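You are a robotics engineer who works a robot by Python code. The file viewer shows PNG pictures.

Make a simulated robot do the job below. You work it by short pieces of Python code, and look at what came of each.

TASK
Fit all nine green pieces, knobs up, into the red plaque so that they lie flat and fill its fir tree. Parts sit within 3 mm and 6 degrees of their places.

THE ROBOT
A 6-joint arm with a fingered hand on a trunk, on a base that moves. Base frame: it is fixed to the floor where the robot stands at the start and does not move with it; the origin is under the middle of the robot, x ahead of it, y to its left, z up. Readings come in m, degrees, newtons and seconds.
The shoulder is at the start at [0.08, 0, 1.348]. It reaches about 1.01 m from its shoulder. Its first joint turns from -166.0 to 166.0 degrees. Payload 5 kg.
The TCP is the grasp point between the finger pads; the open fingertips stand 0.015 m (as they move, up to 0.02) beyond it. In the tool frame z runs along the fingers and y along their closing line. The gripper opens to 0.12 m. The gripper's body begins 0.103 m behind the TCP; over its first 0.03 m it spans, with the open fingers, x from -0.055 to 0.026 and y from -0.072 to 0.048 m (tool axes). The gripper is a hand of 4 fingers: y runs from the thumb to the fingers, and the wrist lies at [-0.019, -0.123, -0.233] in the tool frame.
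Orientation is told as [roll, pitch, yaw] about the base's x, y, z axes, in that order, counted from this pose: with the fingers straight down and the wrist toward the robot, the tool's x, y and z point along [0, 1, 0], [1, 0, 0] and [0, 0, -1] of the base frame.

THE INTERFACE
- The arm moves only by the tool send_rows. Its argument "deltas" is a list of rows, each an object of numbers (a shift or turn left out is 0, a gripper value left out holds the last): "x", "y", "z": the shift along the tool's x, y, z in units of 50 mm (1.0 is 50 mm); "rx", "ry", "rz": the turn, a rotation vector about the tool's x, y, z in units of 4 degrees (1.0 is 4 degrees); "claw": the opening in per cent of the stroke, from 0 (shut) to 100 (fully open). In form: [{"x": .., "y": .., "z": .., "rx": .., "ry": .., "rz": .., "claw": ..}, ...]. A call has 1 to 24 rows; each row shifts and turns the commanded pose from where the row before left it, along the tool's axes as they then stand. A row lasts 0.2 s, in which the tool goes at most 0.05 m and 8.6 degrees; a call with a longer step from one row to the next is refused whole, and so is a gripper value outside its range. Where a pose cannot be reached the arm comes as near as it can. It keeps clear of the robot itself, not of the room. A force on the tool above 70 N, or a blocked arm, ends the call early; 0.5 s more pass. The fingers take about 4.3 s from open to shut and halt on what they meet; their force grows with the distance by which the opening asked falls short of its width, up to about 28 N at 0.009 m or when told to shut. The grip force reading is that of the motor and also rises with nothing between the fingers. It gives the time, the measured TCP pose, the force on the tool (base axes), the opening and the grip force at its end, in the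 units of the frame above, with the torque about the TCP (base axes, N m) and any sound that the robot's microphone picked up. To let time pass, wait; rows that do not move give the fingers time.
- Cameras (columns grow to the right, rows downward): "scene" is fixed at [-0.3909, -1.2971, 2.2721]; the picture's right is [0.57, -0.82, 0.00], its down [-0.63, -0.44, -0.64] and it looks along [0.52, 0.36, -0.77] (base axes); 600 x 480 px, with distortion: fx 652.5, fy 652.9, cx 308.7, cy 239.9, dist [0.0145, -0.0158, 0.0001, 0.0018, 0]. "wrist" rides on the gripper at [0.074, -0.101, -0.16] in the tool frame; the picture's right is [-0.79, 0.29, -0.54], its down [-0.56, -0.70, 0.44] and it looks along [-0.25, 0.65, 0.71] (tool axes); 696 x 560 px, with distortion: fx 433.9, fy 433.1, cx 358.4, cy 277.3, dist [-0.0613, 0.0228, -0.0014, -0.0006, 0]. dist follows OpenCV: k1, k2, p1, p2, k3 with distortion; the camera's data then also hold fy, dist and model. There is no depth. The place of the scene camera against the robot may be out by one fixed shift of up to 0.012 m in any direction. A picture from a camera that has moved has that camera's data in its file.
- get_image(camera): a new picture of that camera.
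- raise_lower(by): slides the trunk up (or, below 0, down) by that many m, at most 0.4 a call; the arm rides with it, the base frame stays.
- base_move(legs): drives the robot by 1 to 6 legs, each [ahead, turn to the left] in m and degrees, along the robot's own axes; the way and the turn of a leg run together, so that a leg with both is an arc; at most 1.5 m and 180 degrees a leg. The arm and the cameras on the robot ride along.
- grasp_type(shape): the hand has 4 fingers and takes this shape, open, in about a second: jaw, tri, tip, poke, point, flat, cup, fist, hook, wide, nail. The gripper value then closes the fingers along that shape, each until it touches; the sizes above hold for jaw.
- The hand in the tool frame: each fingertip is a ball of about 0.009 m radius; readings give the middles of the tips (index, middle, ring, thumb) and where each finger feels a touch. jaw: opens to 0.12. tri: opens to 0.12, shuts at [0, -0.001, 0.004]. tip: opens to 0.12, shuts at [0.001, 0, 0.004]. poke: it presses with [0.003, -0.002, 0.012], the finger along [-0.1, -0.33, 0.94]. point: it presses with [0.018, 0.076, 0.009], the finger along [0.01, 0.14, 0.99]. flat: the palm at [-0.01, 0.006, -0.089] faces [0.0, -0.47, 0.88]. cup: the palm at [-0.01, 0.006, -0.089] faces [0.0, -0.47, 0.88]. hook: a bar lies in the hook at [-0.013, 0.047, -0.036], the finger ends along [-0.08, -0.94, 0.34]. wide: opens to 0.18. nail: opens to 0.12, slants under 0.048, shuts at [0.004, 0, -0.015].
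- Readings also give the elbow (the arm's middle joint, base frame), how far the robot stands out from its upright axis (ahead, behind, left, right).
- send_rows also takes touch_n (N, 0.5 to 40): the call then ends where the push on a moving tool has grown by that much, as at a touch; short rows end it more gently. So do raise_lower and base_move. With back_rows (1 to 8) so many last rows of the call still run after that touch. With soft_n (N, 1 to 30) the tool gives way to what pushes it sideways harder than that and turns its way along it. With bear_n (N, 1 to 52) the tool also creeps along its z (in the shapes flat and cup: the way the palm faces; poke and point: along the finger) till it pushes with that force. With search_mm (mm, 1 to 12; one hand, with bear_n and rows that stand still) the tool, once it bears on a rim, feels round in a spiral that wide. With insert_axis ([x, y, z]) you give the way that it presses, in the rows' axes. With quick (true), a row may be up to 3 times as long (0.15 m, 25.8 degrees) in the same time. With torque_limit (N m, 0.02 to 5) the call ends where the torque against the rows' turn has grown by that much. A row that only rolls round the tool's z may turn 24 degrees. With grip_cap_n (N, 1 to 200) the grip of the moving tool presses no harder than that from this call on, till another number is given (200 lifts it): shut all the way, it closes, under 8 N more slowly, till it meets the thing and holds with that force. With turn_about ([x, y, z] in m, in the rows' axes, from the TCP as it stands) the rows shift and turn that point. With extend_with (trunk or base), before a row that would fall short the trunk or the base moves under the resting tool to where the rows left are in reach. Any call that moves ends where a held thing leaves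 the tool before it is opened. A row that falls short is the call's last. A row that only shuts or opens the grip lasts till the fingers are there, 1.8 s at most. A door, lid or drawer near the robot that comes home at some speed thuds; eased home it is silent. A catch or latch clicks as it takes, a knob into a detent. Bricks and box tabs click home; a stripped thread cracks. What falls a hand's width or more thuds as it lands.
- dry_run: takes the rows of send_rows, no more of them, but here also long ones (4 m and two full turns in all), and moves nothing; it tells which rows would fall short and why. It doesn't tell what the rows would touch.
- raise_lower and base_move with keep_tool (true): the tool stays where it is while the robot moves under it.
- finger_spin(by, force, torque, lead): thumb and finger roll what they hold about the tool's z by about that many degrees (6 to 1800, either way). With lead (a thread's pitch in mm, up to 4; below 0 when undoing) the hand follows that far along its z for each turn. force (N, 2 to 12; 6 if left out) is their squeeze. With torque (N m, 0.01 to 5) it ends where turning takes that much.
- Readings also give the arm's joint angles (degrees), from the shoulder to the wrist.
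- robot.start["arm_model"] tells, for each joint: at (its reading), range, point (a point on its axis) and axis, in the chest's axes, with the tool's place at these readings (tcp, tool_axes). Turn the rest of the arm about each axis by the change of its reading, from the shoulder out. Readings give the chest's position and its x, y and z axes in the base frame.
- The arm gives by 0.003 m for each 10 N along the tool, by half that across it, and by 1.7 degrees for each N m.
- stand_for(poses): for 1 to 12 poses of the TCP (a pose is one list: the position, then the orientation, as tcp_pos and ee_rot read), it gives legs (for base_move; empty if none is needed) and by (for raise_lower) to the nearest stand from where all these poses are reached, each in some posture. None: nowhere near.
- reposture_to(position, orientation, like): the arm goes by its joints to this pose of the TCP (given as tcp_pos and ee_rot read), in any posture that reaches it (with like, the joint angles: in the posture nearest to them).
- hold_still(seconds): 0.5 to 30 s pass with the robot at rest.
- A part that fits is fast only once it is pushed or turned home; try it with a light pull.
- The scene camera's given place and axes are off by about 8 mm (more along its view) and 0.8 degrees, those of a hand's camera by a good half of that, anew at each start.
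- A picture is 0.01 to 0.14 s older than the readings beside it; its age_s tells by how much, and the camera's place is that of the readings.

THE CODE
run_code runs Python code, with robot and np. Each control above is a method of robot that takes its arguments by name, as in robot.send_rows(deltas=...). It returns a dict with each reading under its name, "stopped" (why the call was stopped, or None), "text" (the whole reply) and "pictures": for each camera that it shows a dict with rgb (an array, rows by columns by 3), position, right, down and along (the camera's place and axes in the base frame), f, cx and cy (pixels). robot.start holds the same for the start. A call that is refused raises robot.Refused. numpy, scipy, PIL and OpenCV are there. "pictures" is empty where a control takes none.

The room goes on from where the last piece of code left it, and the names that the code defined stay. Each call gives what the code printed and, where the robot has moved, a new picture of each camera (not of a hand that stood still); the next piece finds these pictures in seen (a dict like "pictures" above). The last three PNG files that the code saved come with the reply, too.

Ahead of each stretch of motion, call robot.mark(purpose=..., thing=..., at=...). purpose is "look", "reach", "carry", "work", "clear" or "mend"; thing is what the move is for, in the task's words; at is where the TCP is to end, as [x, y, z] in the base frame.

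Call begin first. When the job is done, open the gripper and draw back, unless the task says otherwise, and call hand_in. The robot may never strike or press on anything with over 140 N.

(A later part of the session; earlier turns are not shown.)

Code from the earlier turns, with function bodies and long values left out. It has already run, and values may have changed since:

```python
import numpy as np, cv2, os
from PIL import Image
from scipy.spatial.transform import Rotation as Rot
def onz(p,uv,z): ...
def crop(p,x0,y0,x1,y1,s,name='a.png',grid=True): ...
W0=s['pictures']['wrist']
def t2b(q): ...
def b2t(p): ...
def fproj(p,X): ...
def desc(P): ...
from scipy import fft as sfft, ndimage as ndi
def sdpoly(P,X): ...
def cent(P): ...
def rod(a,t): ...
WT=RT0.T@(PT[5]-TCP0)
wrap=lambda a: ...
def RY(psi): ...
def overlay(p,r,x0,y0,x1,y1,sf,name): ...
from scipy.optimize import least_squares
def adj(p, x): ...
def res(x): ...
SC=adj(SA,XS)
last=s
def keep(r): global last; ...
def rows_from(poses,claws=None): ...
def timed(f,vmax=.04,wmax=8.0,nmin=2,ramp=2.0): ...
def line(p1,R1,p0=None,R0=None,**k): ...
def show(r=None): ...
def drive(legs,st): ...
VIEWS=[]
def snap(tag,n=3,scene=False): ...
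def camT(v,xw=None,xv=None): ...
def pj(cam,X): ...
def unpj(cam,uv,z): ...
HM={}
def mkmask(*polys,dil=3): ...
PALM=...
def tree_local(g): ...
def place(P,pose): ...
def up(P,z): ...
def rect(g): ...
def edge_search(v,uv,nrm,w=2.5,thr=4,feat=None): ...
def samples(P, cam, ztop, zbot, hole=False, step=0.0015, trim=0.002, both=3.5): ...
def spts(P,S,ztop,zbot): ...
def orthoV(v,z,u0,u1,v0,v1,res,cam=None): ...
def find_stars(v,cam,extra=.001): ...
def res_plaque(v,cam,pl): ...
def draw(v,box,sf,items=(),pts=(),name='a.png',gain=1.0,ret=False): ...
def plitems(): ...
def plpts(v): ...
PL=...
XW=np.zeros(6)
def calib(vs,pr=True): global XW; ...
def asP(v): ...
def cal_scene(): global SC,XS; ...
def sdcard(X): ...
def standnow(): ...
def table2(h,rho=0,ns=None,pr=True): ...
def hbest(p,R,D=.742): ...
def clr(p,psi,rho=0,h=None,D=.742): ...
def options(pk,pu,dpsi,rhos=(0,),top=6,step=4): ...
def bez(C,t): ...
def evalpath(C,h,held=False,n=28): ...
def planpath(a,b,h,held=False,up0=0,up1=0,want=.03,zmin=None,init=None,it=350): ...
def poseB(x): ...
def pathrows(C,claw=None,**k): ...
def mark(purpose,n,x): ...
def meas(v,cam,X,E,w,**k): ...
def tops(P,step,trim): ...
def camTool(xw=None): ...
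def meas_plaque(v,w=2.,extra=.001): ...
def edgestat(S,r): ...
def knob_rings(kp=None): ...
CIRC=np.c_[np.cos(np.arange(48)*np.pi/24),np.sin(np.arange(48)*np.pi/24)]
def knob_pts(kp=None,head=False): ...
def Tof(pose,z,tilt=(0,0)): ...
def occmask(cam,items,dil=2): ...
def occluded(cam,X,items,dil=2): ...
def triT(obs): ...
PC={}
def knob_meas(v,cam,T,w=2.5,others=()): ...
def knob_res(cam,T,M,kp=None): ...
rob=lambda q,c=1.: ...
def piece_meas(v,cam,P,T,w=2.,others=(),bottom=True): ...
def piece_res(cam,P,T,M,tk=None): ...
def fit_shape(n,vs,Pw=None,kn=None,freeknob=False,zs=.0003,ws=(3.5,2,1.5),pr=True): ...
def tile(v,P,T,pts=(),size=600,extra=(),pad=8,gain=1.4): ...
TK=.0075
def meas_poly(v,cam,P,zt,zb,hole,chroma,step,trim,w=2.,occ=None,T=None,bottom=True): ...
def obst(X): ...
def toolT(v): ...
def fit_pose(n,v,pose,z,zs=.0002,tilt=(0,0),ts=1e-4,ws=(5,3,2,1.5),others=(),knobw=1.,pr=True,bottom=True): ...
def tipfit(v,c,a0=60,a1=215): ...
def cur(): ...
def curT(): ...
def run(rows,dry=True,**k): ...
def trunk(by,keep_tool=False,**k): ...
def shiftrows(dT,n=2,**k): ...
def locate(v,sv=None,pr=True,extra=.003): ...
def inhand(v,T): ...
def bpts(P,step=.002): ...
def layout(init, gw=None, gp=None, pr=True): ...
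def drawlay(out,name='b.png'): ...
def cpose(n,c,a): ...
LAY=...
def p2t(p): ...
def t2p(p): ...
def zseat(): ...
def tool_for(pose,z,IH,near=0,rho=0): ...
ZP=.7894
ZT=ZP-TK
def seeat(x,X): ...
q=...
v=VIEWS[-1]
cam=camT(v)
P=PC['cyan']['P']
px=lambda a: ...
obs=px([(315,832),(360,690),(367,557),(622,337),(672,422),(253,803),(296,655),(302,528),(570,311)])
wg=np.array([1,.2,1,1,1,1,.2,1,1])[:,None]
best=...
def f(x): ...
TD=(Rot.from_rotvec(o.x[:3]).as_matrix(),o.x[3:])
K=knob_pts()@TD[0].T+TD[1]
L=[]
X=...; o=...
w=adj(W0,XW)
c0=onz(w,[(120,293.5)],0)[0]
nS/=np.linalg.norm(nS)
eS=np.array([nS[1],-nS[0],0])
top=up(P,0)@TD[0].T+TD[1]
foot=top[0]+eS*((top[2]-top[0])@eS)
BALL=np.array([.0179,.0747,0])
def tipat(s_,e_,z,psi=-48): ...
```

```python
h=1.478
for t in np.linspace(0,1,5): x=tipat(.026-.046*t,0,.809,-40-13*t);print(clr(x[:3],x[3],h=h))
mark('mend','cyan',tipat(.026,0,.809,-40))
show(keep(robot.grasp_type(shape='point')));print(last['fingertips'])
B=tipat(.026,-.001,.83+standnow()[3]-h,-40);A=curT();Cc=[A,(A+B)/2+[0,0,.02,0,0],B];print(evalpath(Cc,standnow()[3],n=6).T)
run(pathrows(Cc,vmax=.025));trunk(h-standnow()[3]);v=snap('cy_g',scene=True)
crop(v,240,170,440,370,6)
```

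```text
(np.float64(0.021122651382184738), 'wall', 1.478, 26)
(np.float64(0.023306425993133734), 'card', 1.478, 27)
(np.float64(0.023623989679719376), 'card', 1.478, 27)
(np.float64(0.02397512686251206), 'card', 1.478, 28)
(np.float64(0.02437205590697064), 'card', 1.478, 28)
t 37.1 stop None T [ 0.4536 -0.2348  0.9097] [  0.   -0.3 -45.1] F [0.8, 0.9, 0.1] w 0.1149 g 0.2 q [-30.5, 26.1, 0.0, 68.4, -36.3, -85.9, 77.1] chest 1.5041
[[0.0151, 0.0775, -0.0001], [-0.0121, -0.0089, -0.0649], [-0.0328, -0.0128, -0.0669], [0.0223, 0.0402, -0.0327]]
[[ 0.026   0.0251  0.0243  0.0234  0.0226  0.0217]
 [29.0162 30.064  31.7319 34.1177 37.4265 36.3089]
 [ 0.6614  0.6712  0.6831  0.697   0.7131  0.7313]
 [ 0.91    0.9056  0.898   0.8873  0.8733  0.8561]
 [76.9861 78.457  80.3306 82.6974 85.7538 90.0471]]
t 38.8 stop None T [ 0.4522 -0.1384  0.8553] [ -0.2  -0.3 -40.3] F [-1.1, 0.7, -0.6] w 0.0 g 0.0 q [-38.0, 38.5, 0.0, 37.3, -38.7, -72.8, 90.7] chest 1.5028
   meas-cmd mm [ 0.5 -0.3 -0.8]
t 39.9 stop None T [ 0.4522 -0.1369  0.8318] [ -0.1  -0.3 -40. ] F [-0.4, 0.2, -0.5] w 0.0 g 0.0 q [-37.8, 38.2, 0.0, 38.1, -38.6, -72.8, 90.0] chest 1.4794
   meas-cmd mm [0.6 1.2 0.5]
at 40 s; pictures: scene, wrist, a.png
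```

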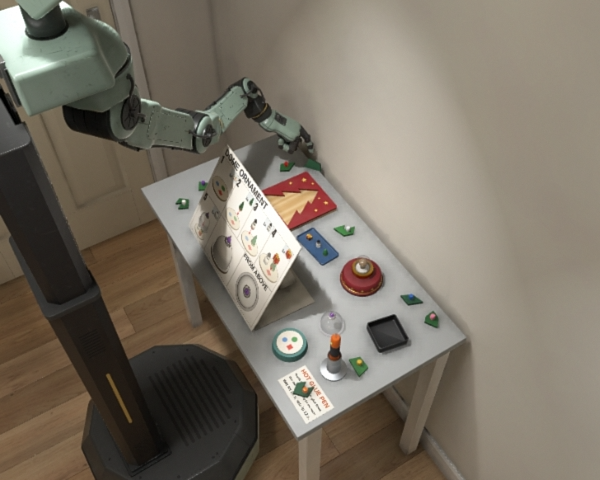

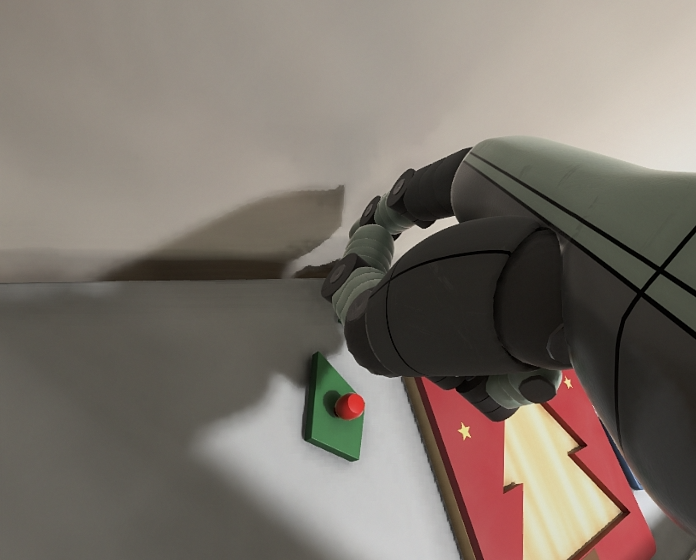

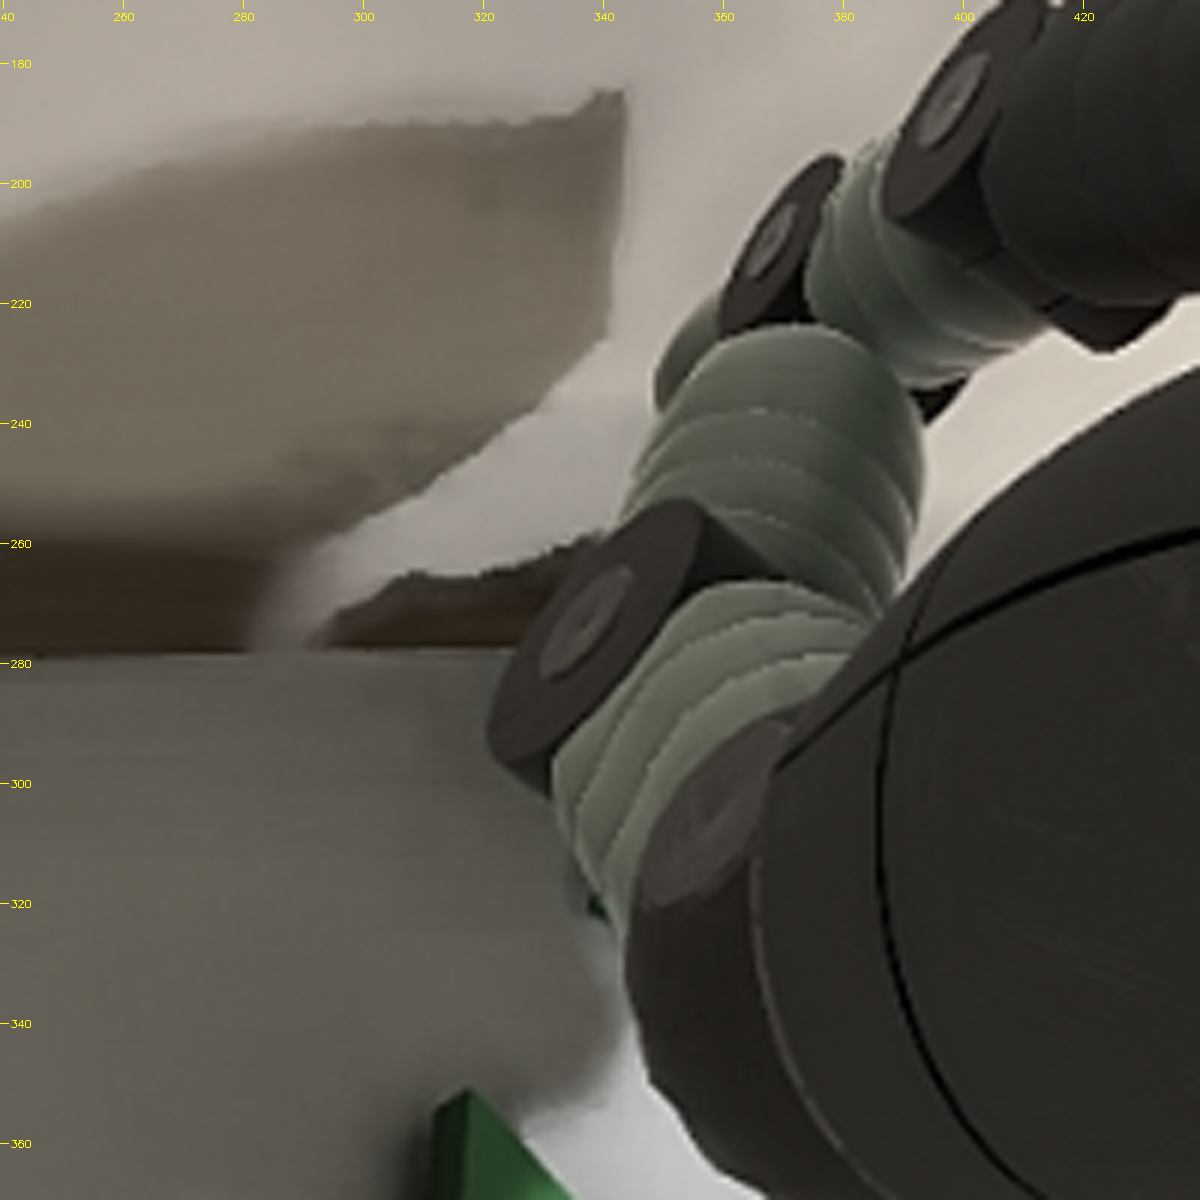

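```python
HM['pt']=mkmask([(696,168),(520,132),(470,142),(400,168),(345,230),(320,290),(345,360),(400,382),(440,392),(500,425),(555,405),(575,378),(620,460),(696,545)])
v=VIEWS[-1];v['mask']=HM['pt'];locate(v);print(last['fingertips'])
print(pj(camTool(),[BALL,last['fingertips'][0]]),unpj(camTool(),(364,236),0))
R,t=toolT(v)
for b in(BALL,last['fingertips'][0],unpj(camTool(),(364,236),0)[0]):
    w=R@np.array(b)+t;print(w,'s,e',(w-foot)@nS,(w-foot)@eS)
print('corner s',(top[2]-foot)@nS,'knob e',(TD[1]-foot)@eS, pj(camT(v),up(P,-TK)[0]@TD[0].T+TD[1]))
crop(np.clip(255*(v['scene']/255)**.6,0,255).astype(np.uint8),275,125,345,195,14,'a.png')
```

```text
cy_g xv [ 0.08 -0.05  0.04] [ 0.97 -0.11 -0.5 ] sd [0.16 0.29 0.35] n 137 1 med 0.14 vis-cmd [ 0.9 -0.2  0.6]
[[0.0176, 0.0746, -0.0007], [-0.0117, -0.0077, -0.0681], [-0.0328, -0.0116, -0.0742], [0.0224, 0.0362, -0.0326]]
[[361.6707 237.0578]
 [362.7411 236.8341]] [[0.0169 0.0765 0.    ]]
[ 0.5215 -0.1724  0.8323] s,e 0.026888379076060655 -0.00038239000302225874
[ 0.5212 -0.1725  0.833 ] s,e 0.026573478888212203 -0.00041925048421348634
[ 0.5223 -0.1743  0.8323] s,e 0.026316296929904757 0.0016346648764933613
corner s 0.0126283398532017 knob e 0.011977454422169711 [[348.6057 326.3476]]
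at 40 s; pictures: a.png
```

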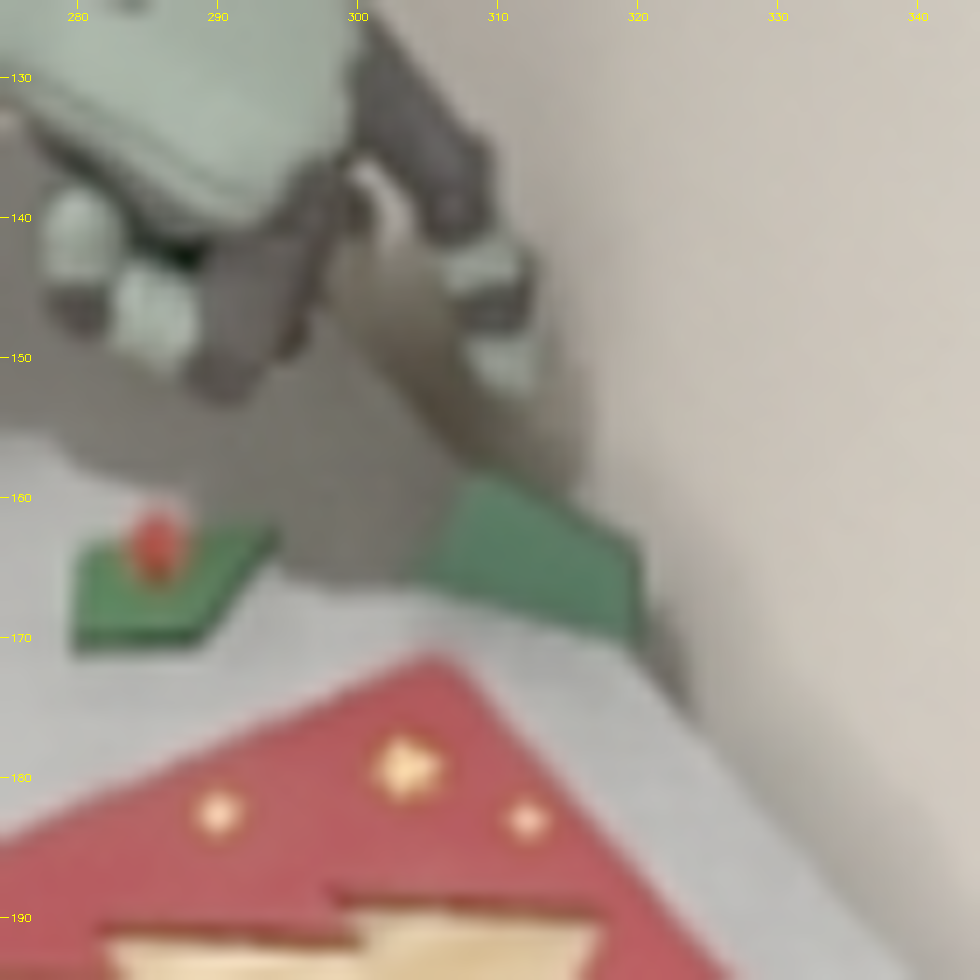

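```python
off=np.r_[-.0006,.0002,-.0006,0,0]
mark('mend','cyan',tipat(-.021,0,.809,-53))
A=curT();B=tipat(.026,.0003,.8095,-40)+off;B2=tipat(-.021,.0005,.809,-53)+off
Ps=timed(lambda t:poseB(bez([A,B],t)),vmax=.007)+timed(lambda t:poseB(tipat(.026-.047*t,.0003,.8095-.0005*t,-40-13*t)+off),vmax=.0035)[1:];Ps[0]=cur()
rows=rows_from(Ps);print(len(rows));run(rows,touch_n=5);print(last['text'][-200:])
v=snap('cy_h',scene=True);crop(np.clip(255*(v['scene']/255)**.6,0,255).astype(np.uint8),275,125,345,195,14,'a.png')
```

```text
16
t 43.5 stop None T [ 0.4254 -0.1524  0.8072] [ -0.2  -0.1 -53. ] F [-0.2, 0.0, 1.2] w 0.0 g 0.0 q [-39.0, 40.5, 0.0, 29.4, -38.3, -76.3, 105.1] chest 1.4795
   meas-cmd mm [ 1.2  0.7 -1.2]
heading: [0.1146, -0.4185, -22.1]
stands out: [0.705, 0.296, 0.444, 0.338]
chest position: [0.1126, -0.4185, 1.4795]
chest axes: [[0.9259, -0.3778, 0.0001], [0.3778, 0.9259, 0.0], [-0.0002, 0.0, 1.0]]
at 44 s; pictures: scene, wrist, a.png
```

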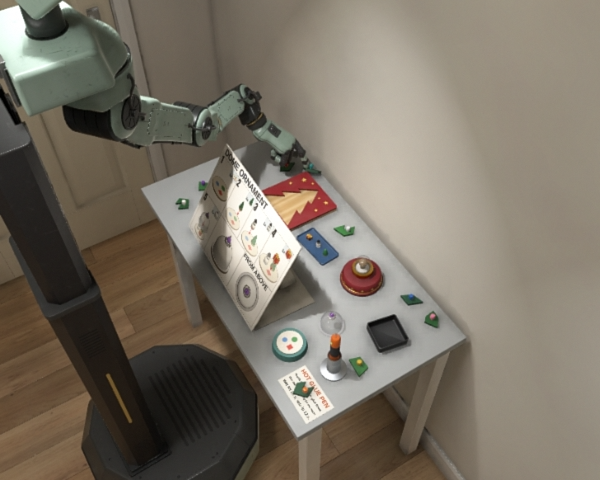

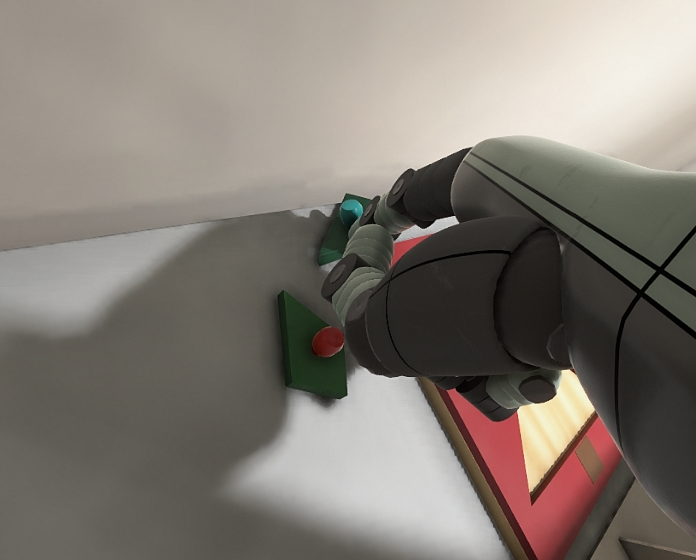

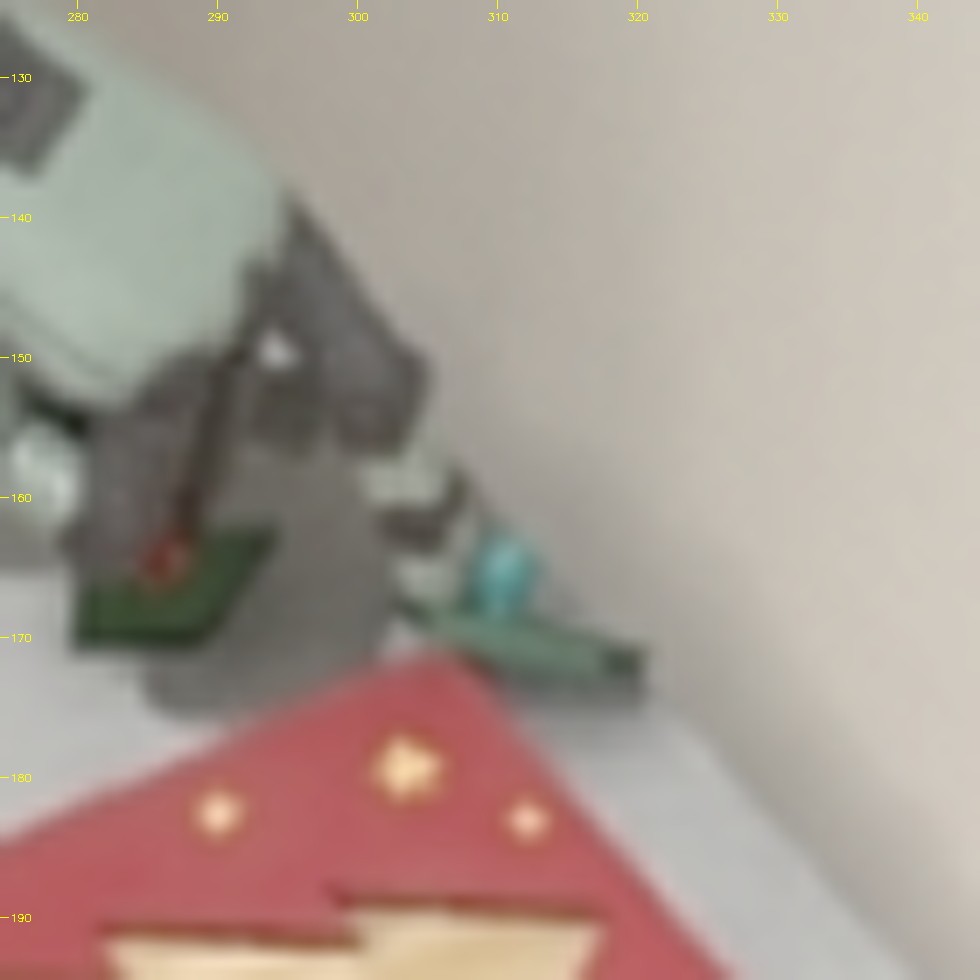

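```python
v=VIEWS[-1];v['mask']=HM['pt'];locate(v)
R,t=toolT(v);w=R@BALL+t;print(w,(w-foot)@nS,(w-foot)@eS)
def tipped(ang,ds=0):
    Rm=rod(eS,np.radians(114.2-ang))@TD[0];hinge=top[0]+nS*(ds-TK);return Rm,hinge-Rm@np.r_[P[0],-TK]
ims=[]
for ang in(30,45):
    T=tipped(ang);print(T[0][:,2],fproj(SC,t2b(T[0]@[0,0,.011]+T[1])))
    ims.append(draw(v,(290,170,410,290),7,[(up(P,z)@T[0].T+T[1],(255,255,0)) for z in(0,-TK)]+[(up(CIRC*r,h)@T[0].T+T[1],(255,0,255)) for h,r in knob_rings()[4::3]],gain=1.6,ret=True))
Image.fromarray(np.hstack(ims)).save('a.png')
```

```text
cy_h xv [ 0.06 -0.05  0.13] [ 1.38 -0.02 -0.74] sd [0.27 0.36 0.37] n 92 0 med 0.10 vis-cmd [ 0.  -0.1 -0.4]
[ 0.4835 -0.2022  0.8082] -0.02137602925500321 -9.880565191156978e-05
[0.3952 0.3069 0.8658] [[310.0544 164.303 ]]
[0.5587 0.4339 0.7068] [[310.7066 163.0707]]
at 44 s; pictures: a.png
```

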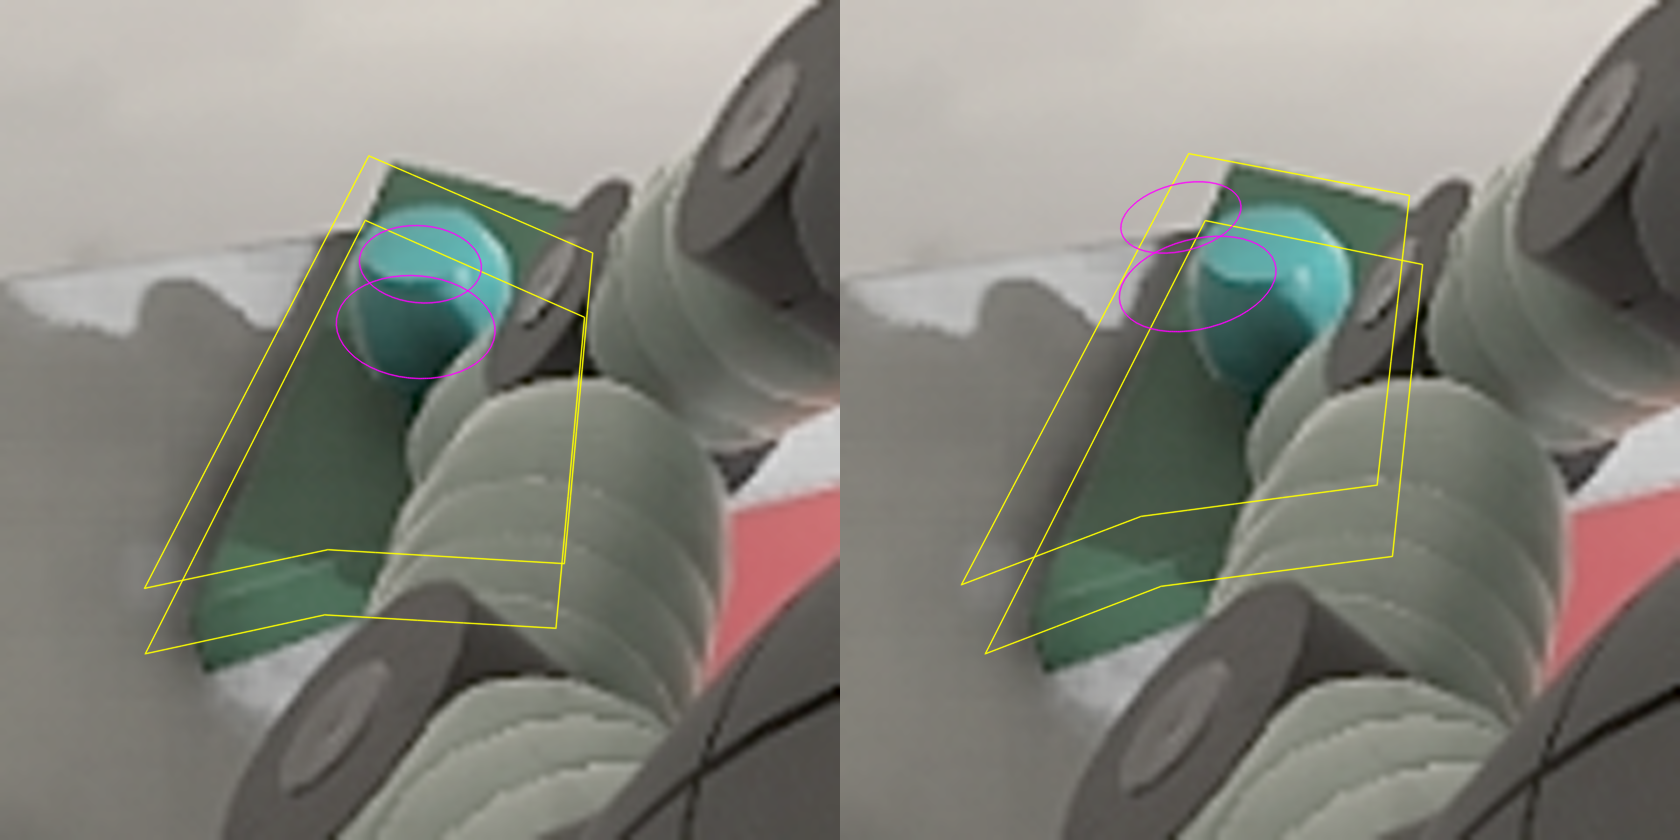

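```python
cam=camT(v);obs=(np.array([(188,603),(205,672),(393,163),(424,245)])+.5)/7-.5+[290,170];X=np.array([[*P[0],0],[*P[0],-TK],[*P[4],0],[0,0,.017]])
e3=(np.array([560,207])+.5)/7-.5+[290,170]
T=tipped(37,-.003)
def f(x):
    R=Rot.from_rotvec(x[:3]).as_matrix();a,b=pj(cam,up(P[[3,4]],0)@R.T+x[3:]);d=(b-a)/np.linalg.norm(b-a)
    return np.r_[(pj(cam,X@R.T+x[3:])-obs).ravel()/.5,((up(P[[0,4]],-TK)@R.T+x[3:])[:,2]-ZT)/.0003,(e3-a)@[-d[1],d[0]]/.5]
o=least_squares(f,np.r_[Rot.from_matrix(T[0]).as_rotvec(),T[1]]);T=TD2=(Rot.from_rotvec(o.x[:3]).as_matrix(),o.x[3:])
print(o.cost,'tilt',np.degrees(np.arccos(T[0][2,2])),T[0][:,2],'\nbot',up(P,-TK)@T[0].T+T[1],'\nknob head',T[0]@[0,0,.011]+T[1],'top',T[0]@[0,0,.017]+T[1])
print('corner',place(rect(PL['g']),PL['pose'])[0],'red',place(PC['red']['P'],PC['red']['pose']))
def dists(b,T):
    l=T[0].T@(np.array(b)-T[1]);dp=np.array([sdpoly(P,l[None,:2])[0],max(l[2],-TK-l[2])]);dk=np.array([np.hypot(*l[:2])-.0068,l[2]-.018])
    g=lambda d:np.linalg.norm(np.maximum(d,0))+min(d.max(),0)-.009
    return round(g(dp)*1000,1),round(g(dk)*1000,1)
for b in([.508,-.224,.809],[.510,-.224,.808],[.507,-.224,.811],[.505,-.224,.812],w): print(b,dists(b,T))
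```

```text
1.291818155406404 tilt 39.67865528936138 [0.494  0.4045 0.7696] 
bot [[ 0.4832 -0.1874  0.7819]
 [ 0.4817 -0.2005  0.7898]
 [ 0.4739 -0.2134  0.8016]
 [ 0.5036 -0.2403  0.7967]
 [ 0.5214 -0.234   0.7819]] 
knob head [ 0.5006 -0.2071  0.8051] top [ 0.5036 -0.2046  0.8098]
corner [ 0.4793 -0.2145] red [[ 0.4724 -0.1536]
 [ 0.4287 -0.1355]
 [ 0.4114 -0.1598]
 [ 0.4391 -0.1742]]
[0.508, -0.224, 0.809] (np.float64(1.8), np.float64(3.1))
[0.51, -0.224, 0.808] (np.float64(2.0), np.float64(3.8))
[0.507, -0.224, 0.811] (np.float64(2.8), np.float64(3.2))
[0.505, -0.224, 0.812] (np.float64(2.6), np.float64(3.0))
[ 0.4835 -0.2022  0.8082] (np.float64(-2.1), np.float64(1.8))
at 44 s; pictures: none, as the robot has not moved
```

```python
def tipx(b,psi): return np.r_[np.array(b)-RY(psi)@BALL,psi,0]
h=standnow()[3]
def chain(segs):
    Ps=[cur()]
    for C_,vm in segs: Ps+=timed(lambda t:poseB(bez(C_,t)),vmax=vm)[1:]
    return Ps
A=curT();B=tipx([.507,-.224,.8095],-50);B2=tipx([.5015,-.207,.808],-50);ez=np.array([0,0,1,0,0])
segs=[([A,A+ez*.03,(A+B)/2+ez*.025,B+ez*.03,B],.012),([B,B2],.0035)]
for C_,_ in segs: E=evalpath(C_,h,n=8);print(E[:,0].min(),E[:,2].max())
print([dists(bez(segs[0][0],t)[:3]+RY(bez(segs[0][0],t)[3])@BALL,T) for t in np.linspace(0,1,11)])
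```

```text
0.007202497895164958 0.7420794267165696
0.007202497895164958 0.7425608542311618
[(np.float64(-1.9), np.float64(1.9)), (np.float64(6.0), np.float64(5.5)), (np.float64(11.8), np.float64(7.7)), (np.float64(16.1), np.float64(9.4)), (np.float64(18.9), np.float64(10.4)), (np.float64(20.3), np.float64(10.8)), (np.float64(20.3), np.float64(10.7)), (np.float64(18.6), np.float64(9.8)), (np.float64(15.2), np.float64(8.0)), (np.float64(9.5), np.float64(5.5)), (np.float64(1.6), np.float64(2.8))]
at 44 s; pictures: none, as the robot has not moved
```

```python
for psi in(-50,-54,-58,-62):
    for b in([.507,-.224,.8095],[.5015,-.207,.808]):
        x=tipx(b,psi);print(psi,clr(x[:3],psi,h=h),clr(x[:3],psi))
```

```text
-50 (np.float64(0.007202497895164958), 'card', 1.48, 32) (np.float64(0.0162754715798627), 'card', 1.489, 28)
-50 (np.float64(0.019492562144174642), 'card', 1.48, 27) (np.float64(0.018626978440160126), 'card', 1.479, 28)
-54 (np.float64(0.03040638347158224), 'card', 1.48, 20) (np.float64(0.01682173487101342), 'card', 1.47, 28)
-54 (-1, 'reach', np.float64(1.4795), 0) (np.float64(0.01745018092117745), 'card', 1.459, 28)
-58 (-1, 'reach', np.float64(1.4795), 0) (np.float64(0.014270432819570855), 'card', 1.449, 28)
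-58 (-1, 'reach', np.float64(1.4795), 0) (np.float64(0.015561623040500995), 'card', 1.438, 28)
-62 (-1, 'reach', np.float64(1.4795), 0) (np.float64(0.009874774880032237), 'card', 1.427, 28)
-62 (-1, 'reach', np.float64(1.4795), 0) (np.float64(0.0063483175905691), 'card', 1.415, 28)
at 44 s; pictures: none, as the robot has not moved
```

```python
B=tipx([.507,-.2245,.81],-52)
segs=[([A,A+ez*.025,(A+B)/2+ez*.018,B+ez*.025,B],.012),([B,B2],.0035)]
for C_,_ in segs: E=evalpath(C_,h,n=8);print(E[:,0].min(),E[:,2].max())
mark('mend','cyan',B2);rows=rows_from(chain(segs));print(len(rows));run(rows,touch_n=5)
v=snap('cy_i',scene=True);v['mask']=HM['pt'];locate(v);crop(np.clip(255*(v['scene']/255)**.6,0,255).astype(np.uint8),275,125,345,195,14,'a.png');draw(v,(280,190,440,350),6,gain=1.6,name='b.png')
```

```text
0.01569648743426097 0.7420794267165696
0.016254758532308157 0.7425608542311618
14
t 47.6 stop None T [ 0.4406 -0.1608  0.8088] [ -0.2  -0.1 -50.3] F [-0.2, -0.6, -0.1] w 0.0 g 0.0 q [-37.3, 40.9, 0.0, 28.8, -39.0, -73.5, 101.9] chest 1.4795
   meas-cmd mm [0.8 0.5 0.8]
cy_i xv [ 0.1  -0.04  0.02] [-0.08 -0.7  -0.39] sd [0.21 0.29 0.35] n 113 0 med 0.15 vis-cmd [ 0.8 -0.4  0.9]
at 48 s; pictures: scene, wrist, a.png, b.png
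```

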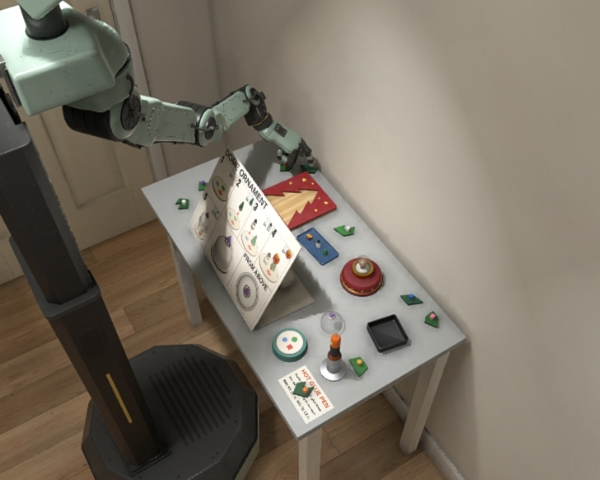

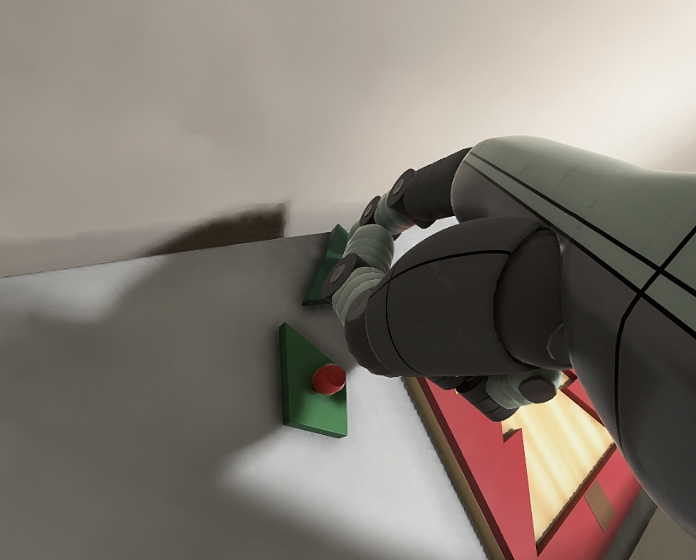

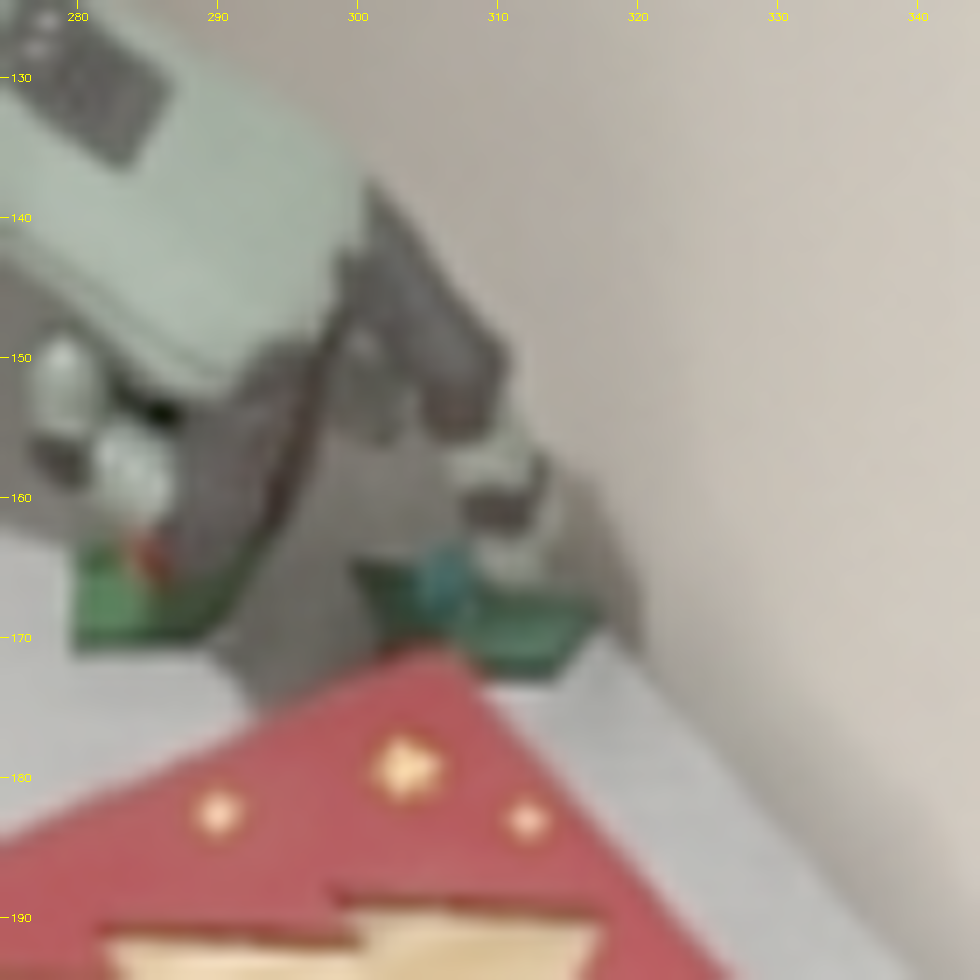

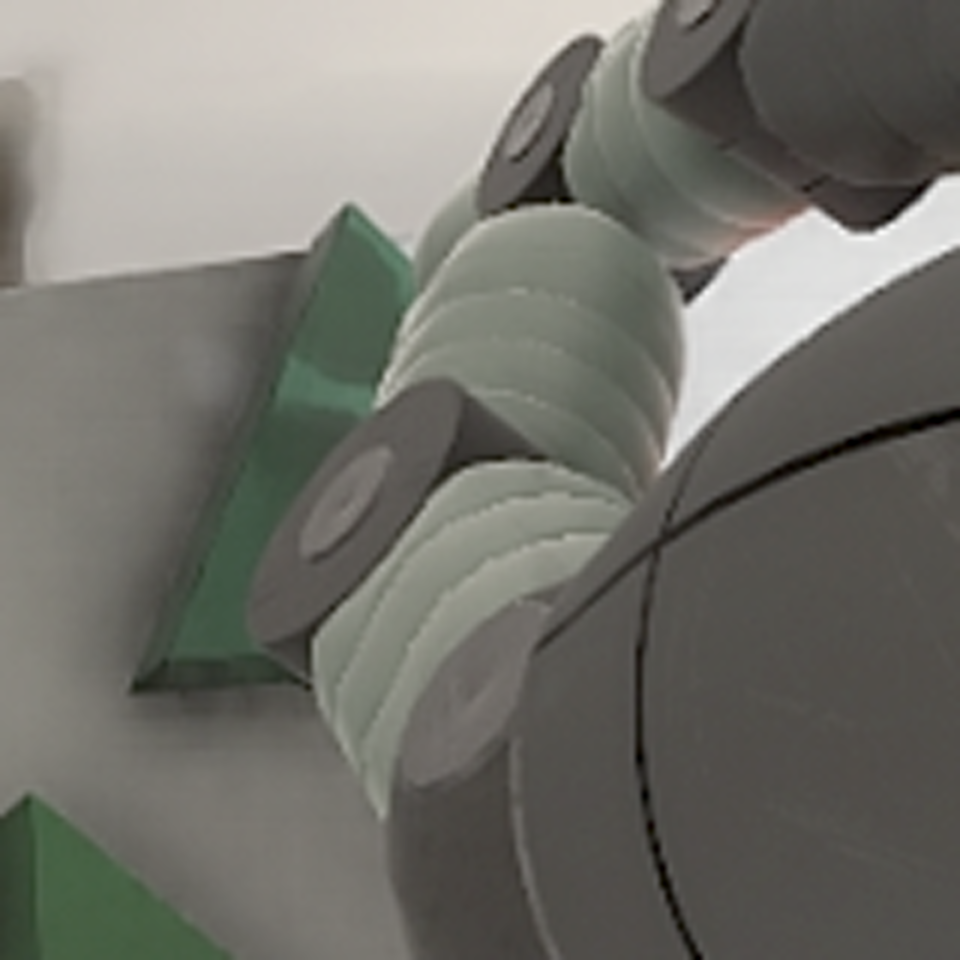

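```python
cam=camT(v);obs=(np.array([(165,660),(130,692),(348,204)])+.5)/6-.5+[280,190];X=np.array([[*P[0],0],[*P[0],-TK],[*P[4],0]])
o=least_squares(lambda x:(pj(cam,X@Tof(x,ZP)[0].T+Tof(x,ZP)[1])-obs).ravel(),[.486,-.2,2.86]);print(o.cost,o.x,np.degrees(o.x[2]),fproj(SC,t2b([*o.x[:2],ZP+.011])));PC['cyan']['pose']=o.x;print(place(P,o.x))
ct=camTool()
def onx(uv,x):
    X=unpj(ct,uv,0)[0];d=X-ct[1];return ct[1]+d*(x-ct[1][0])/d[0]
for lab,uv,x in(('idx PIP side (25%)',(396,248),.017),('idx DIP side',(362,293),.013),('thumb IP side',(321,415),.012),('thumb MP side',(365,412),.013),('closed PIP side',(387,265),.018),('closed DIP',(351,310),.014)): print(lab,onx(uv,x))
HS=[]
for t in np.linspace(0.03,.10,4): HS.append([*(WT+t*np.array([0,.602,.7985])),.039])
for y,z in ((-.05,-.135),(-.025,-.13),(0,-.118),(.023,-.10)):
    for x in (-.033,-.015,.002): HS.append([x,y,z,.026])
for x in (-.036,-.014,.008):
    HS+= [[x,.040,-.075,.014],[x,.046,-.045,.014]]
HS+=[[.008,.036,-.02,.012],[-.014,.036,-.02,.012],[0,-.05,-.09,.022],[0,-.046,-.05,.017],[0,-.038,-.022,.013],[.002,.018,.002,.011],[0,-.018,.002,.011]]
HS+=[[.074,-.101,-.16,.018],[.078,-.111,-.171,.024],[.04,-.095,-.175,.02]]
HS=np.array(HS)
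goal=p2t(LAY['cyan']);dps=np.degrees(wrap(goal[2]-o.x[2]));print(dps)
for pk in([.486,-.182],[.47,-.185],[.45,-.19]):
    print(pk);options(pk,goal[:2],dps,rhos=(-20,-10,0,10,20),top=3)
print([(psi,round(clr([.486,-.182,.804],psi)[0]*1000)) for psi in range(-90,100,10)])
```

```text
0.19545012330667347 [ 0.489  -0.1996  2.9395] 168.41926907002693 [[306.3402 165.5511]]
[[ 0.4811 -0.171 ]
 [ 0.4785 -0.1861]
 [ 0.4686 -0.2025]
 [ 0.5016 -0.2258]
 [ 0.5227 -0.2145]]
idx PIP side (25%) [ 0.017   0.0298 -0.0473]
idx DIP side [ 0.013   0.0239 -0.0192]
thumb IP side [ 0.012  -0.0374 -0.0226]
thumb MP side [ 0.013  -0.0452 -0.0559]
closed PIP side [ 0.018   0.019  -0.0468]
closed DIP [ 0.014   0.0142 -0.0168]
8.868512368123431
[0.486, -0.182]
(27, -20, 96, 105, (27, 'wall', 1.497, 28), (30, 'card', 1.555, 33))
(24, -20, 100, 109, (24, 'card', 1.487, 28), (43, 'card', 1.555, 28))
(21, -20, 104, 113, (21, 'card', 1.476, 28), (43, 'card', 1.545, 28))
[0.47, -0.185]
(31, -20, 100, 109, (31, 'card', 1.507, 28), (43, 'card', 1.555, 28))
(30, -20, 96, 105, (32, 'card', 1.516, 28), (30, 'card', 1.555, 33))
(28, -10, 92, 101, (28, 'card', 1.485, 28), (50, 'card', 1.54, 28))
[0.45, -0.19]
(38, -10, 88, 97, (38, 'card', 1.52, 28), (49, 'card', 1.549, 28))
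(37, -10, 84, 93, (37, 'card', 1.529, 28), (45, 'card', 1.555, 30))
(37, -10, 92, 101, (37, 'card', 1.511, 28), (50, 'card', 1.54, 28))
[(-90, -48), (-80, -35), (-70, -19), (-60, -5), (-50, 4), (-40, 0), (-30, -4), (-20, -6), (-10, -7), (0, -6), (10, -12), (20, -16), (30, -18), (40, -18), (50, -17), (60, -14), (70, -11), (80, -8), (90, -10)]
at 48 s; pictures: none, as the robot has not moved
```

```python
LAY=layout(LAY)
goal=p2t(LAY['red']);print(goal,np.degrees(goal[2]));options(PC['red']['pose'][:2],goal[:2],np.degrees(goal[2]),top=10)
```

```text
gap wall 1.03 piece 0.35
cyan2-white3 0.4 0.3; cyan0-T8 1.1 1.0; cyan3-T10 1.0 1.0; cyan4-T9 1.0 1.1; white0-T1 1.0 1.1; white1-T0 1.3 0.7; white2-T10 1.0 1.0; red0-T4 1.1 1.0; red3-T5 1.0 1.1
[ 0.3269 -0.2629  1.9593] 112.26004750971319
(30, 0, 52, 164, (30, 'card', 1.553, 28), (32, 'card', 1.484, 14))
(30, 0, 56, 168, (31, 'card', 1.547, 28), (30, 'card', 1.479, 12))
(29, 0, 60, 172, (32, 'card', 1.54, 28), (29, 'card', 1.475, 11))
(27, 0, 64, 176, (34, 'card', 1.533, 28), (27, 'card', 1.472, 10))
(26, 0, 68, -180, (34, 'card', 1.525, 28), (26, 'card', 1.469, 9))
(25, 0, 72, -176, (35, 'card', 1.516, 28), (25, 'card', 1.467, 8))
(24, 0, 48, 160, (24, 'card', 1.555, 30), (33, 'card', 1.489, 15))
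(24, 0, 76, -172, (35, 'card', 1.506, 28), (24, 'card', 1.465, 6))
(17, 0, 44, 156, (17, 'card', 1.555, 33), (35, 'card', 1.494, 17))
(12, 0, 40, 152, (12, 'card', 1.555, 35), (37, 'card', 1.5, 19))
at 48 s; pictures: b.png
```

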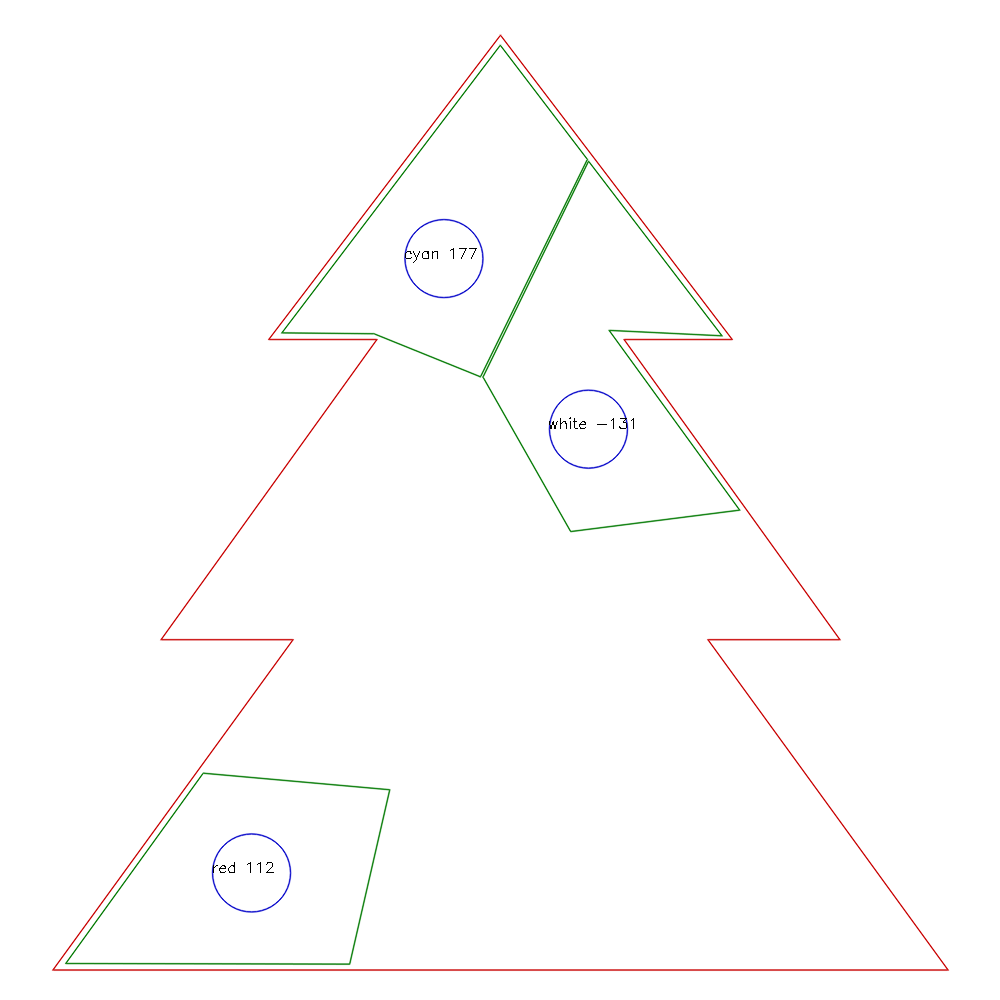

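```python
k=PC['red']['pose'];B=np.r_[k[:2],ZP+.045,56,0]
mark('reach','red',B-[0,0,.03,0,0])
trunk(1.546-standnow()[3])
show(keep(robot.grasp_type(shape='tri')));print(last['fingertips'])
C,E=planpath(curT(),B,standnow()[3],False,0,.03)
if E[:,0].min()>.015:
    run(pathrows(C,claw=18));print(last['fingertips']);v=snap('red_a',scene=True);draw(v,(240,260,460,480),5,gain=1.4)
```

```text
t 49.0 stop None T [ 0.4398 -0.1617  0.8753] [ -0.2   0.  -50.3] F [0.6, -0.6, -0.1] w 0.0 g 0.0 q [-37.3, 40.6, 0.0, 29.4, -38.8, -73.8, 101.7] chest 1.5432
   meas-cmd mm [ 0.  -0.4  0.8]
t 49.9 stop None T [ 0.4397 -0.1617  0.8755] [ -0.2  -0.1 -50.3] F [0.9, 0.0, 0.2] w 0.1112 g 0.0 q [-37.3, 40.7, 0.0, 29.2, -38.9, -73.8, 101.7] chest 1.5432
[[0.012, 0.0688, 0.0046], [-0.011, 0.0585, 0.0053], [-0.0332, -0.0085, -0.0657], [0.0017, -0.0638, 0.0043]]
path: clear 28 mm, joint margin 29, Dmax 0.7409, zmax 0.880, q7 jump 3
t 53.8 stop None T [ 0.4364 -0.1574  0.835 ] [-0.2  0.  55.8] F [-1.2, -0.5, 0.8] w 0.0204 g 0.0 q [-18.8, 27.5, 0.0, 46.1, 29.0, -45.7, -50.8] chest 1.5432
   meas-cmd mm [-1.6 -1.7  0.6]
[[0.0109, 0.0202, 0.0052], [-0.0109, 0.0201, 0.0047], [-0.0328, -0.0092, -0.0646], [-0.0001, -0.0205, 0.0041]]
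at 54 s; pictures: scene, wrist, a.png
```

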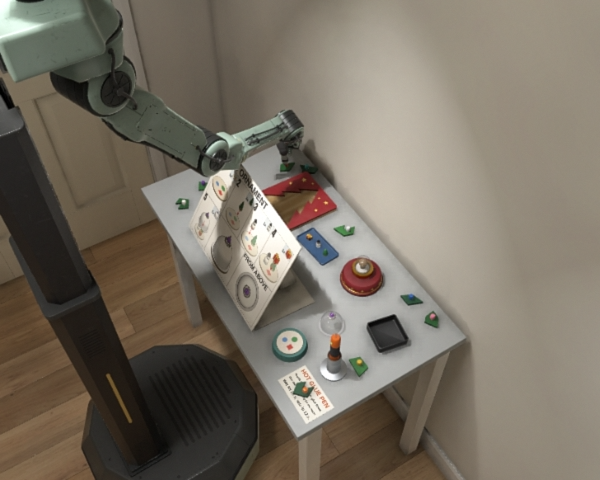

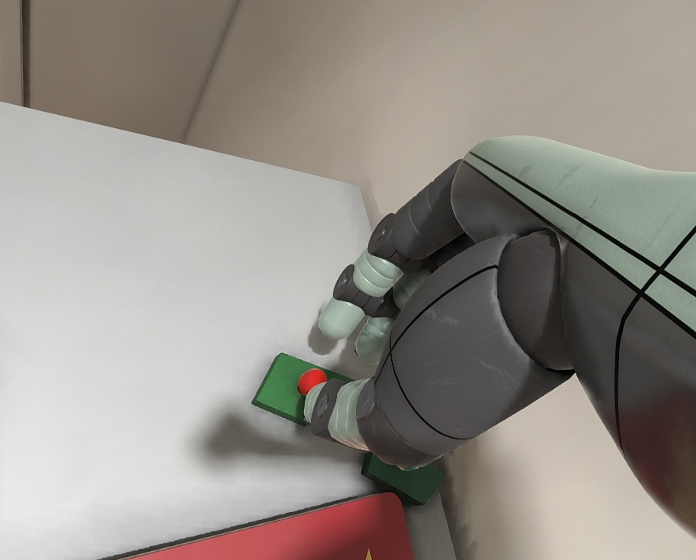

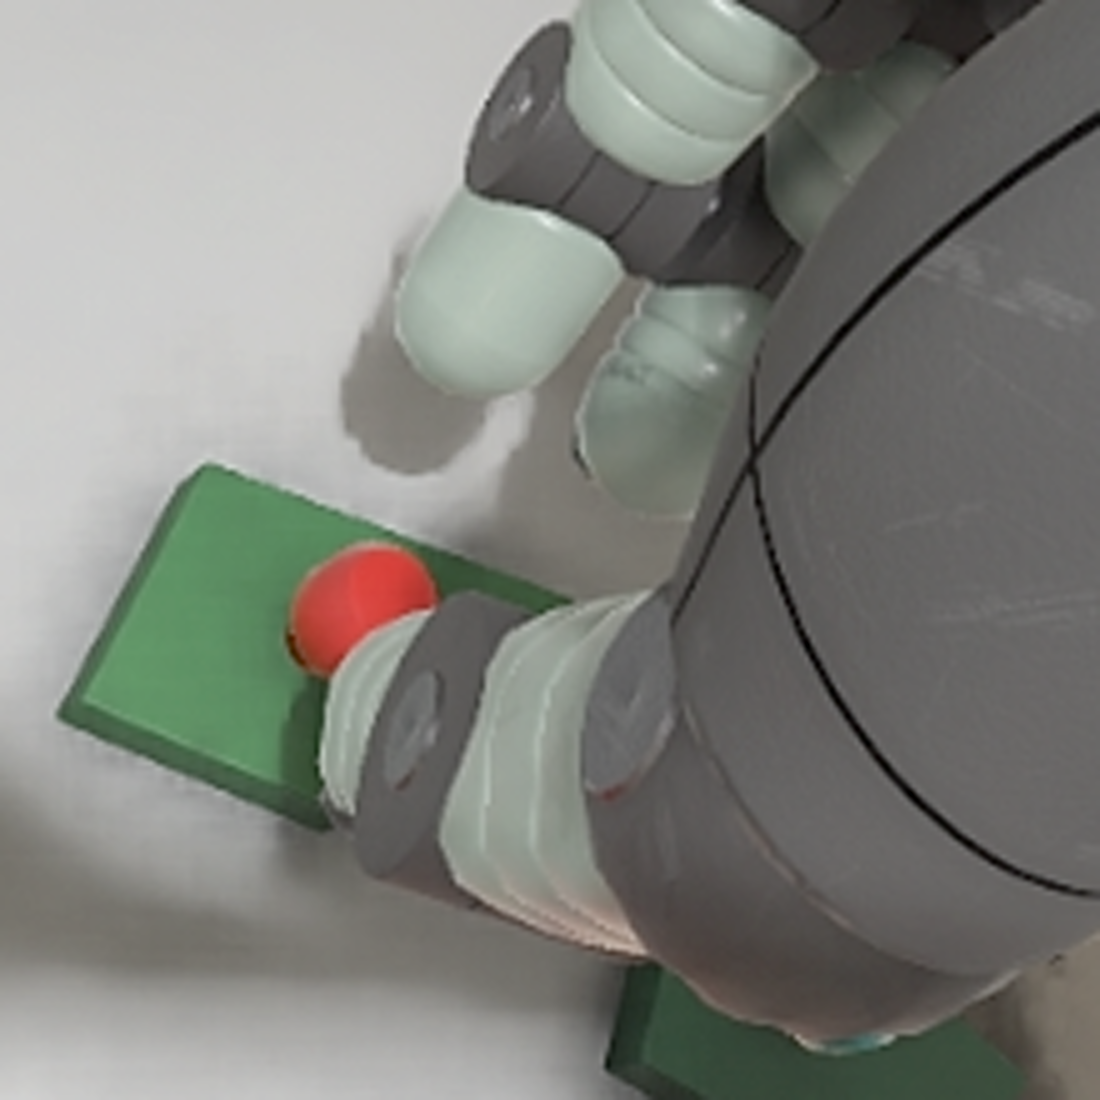

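```python
HM['t18']=mkmask(PALM,[(462,157),(395,208),(375,222),(352,262),(336,280),(332,298),(319,318),(321,332),(333,340),(354,345),(358,358),(372,365),(400,310),(470,250)],[(380,376),(335,378),(316,385),(305,396),(303,420),(311,436),(368,453)],dil=2)
v=VIEWS[-1];v['mask']=HM['t18'];locate(v)
x,T,im=fit_pose('red',v,PC['red']['pose'],ZP);Image.fromarray(im).save('a.png')
KT=np.array([0,.002,.0047]);GH=.0115
R,t=toolT(v);kt=R.T@(np.r_[x[:2],ZP+GH]-t);print('knob in tool',kt)
print(tipfit(v,(337,322),70,215))
d=R@(kt-KT);print(d)
A=curT();print(evalpath([A,A+np.r_[d,0,0]],standnow()[3],n=3))
```

```text
red_a xv [-0.04 -0.04  0.05] [ 1.22 -0.    0.96] sd [0.4  0.6  0.49] n 7 0 med 0.18 vis-cmd [-1.9 -2.5  1.2]
red uv [ 0.4372 -0.1564] yaw 0.47 z 0.7896 tilt [ 0. -0.] sd [0.1  0.06 0.17 0.19 0.01 0.01] [(0, 0, 33, 0.13), (1, 0, 24, -0.07), (1, 1, 24, 0.04), (2, 0, 22, 0.16), (2, 1, 25, 0.13)]
knob in tool [0.0002 0.0021 0.0347]
(array([333.9104, 318.2949]), array([0.0129, 0.0207, 0.004 ]))
[-0.      0.0002 -0.03  ]
[[  0.0277  43.596    0.719    0.8344 -51.0192]
 [  0.0255  37.7753   0.7291   0.8194 -53.9617]
 [  0.0262  30.2529   0.7393   0.8044 -58.1375]]
at 54 s; pictures: a.png
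```

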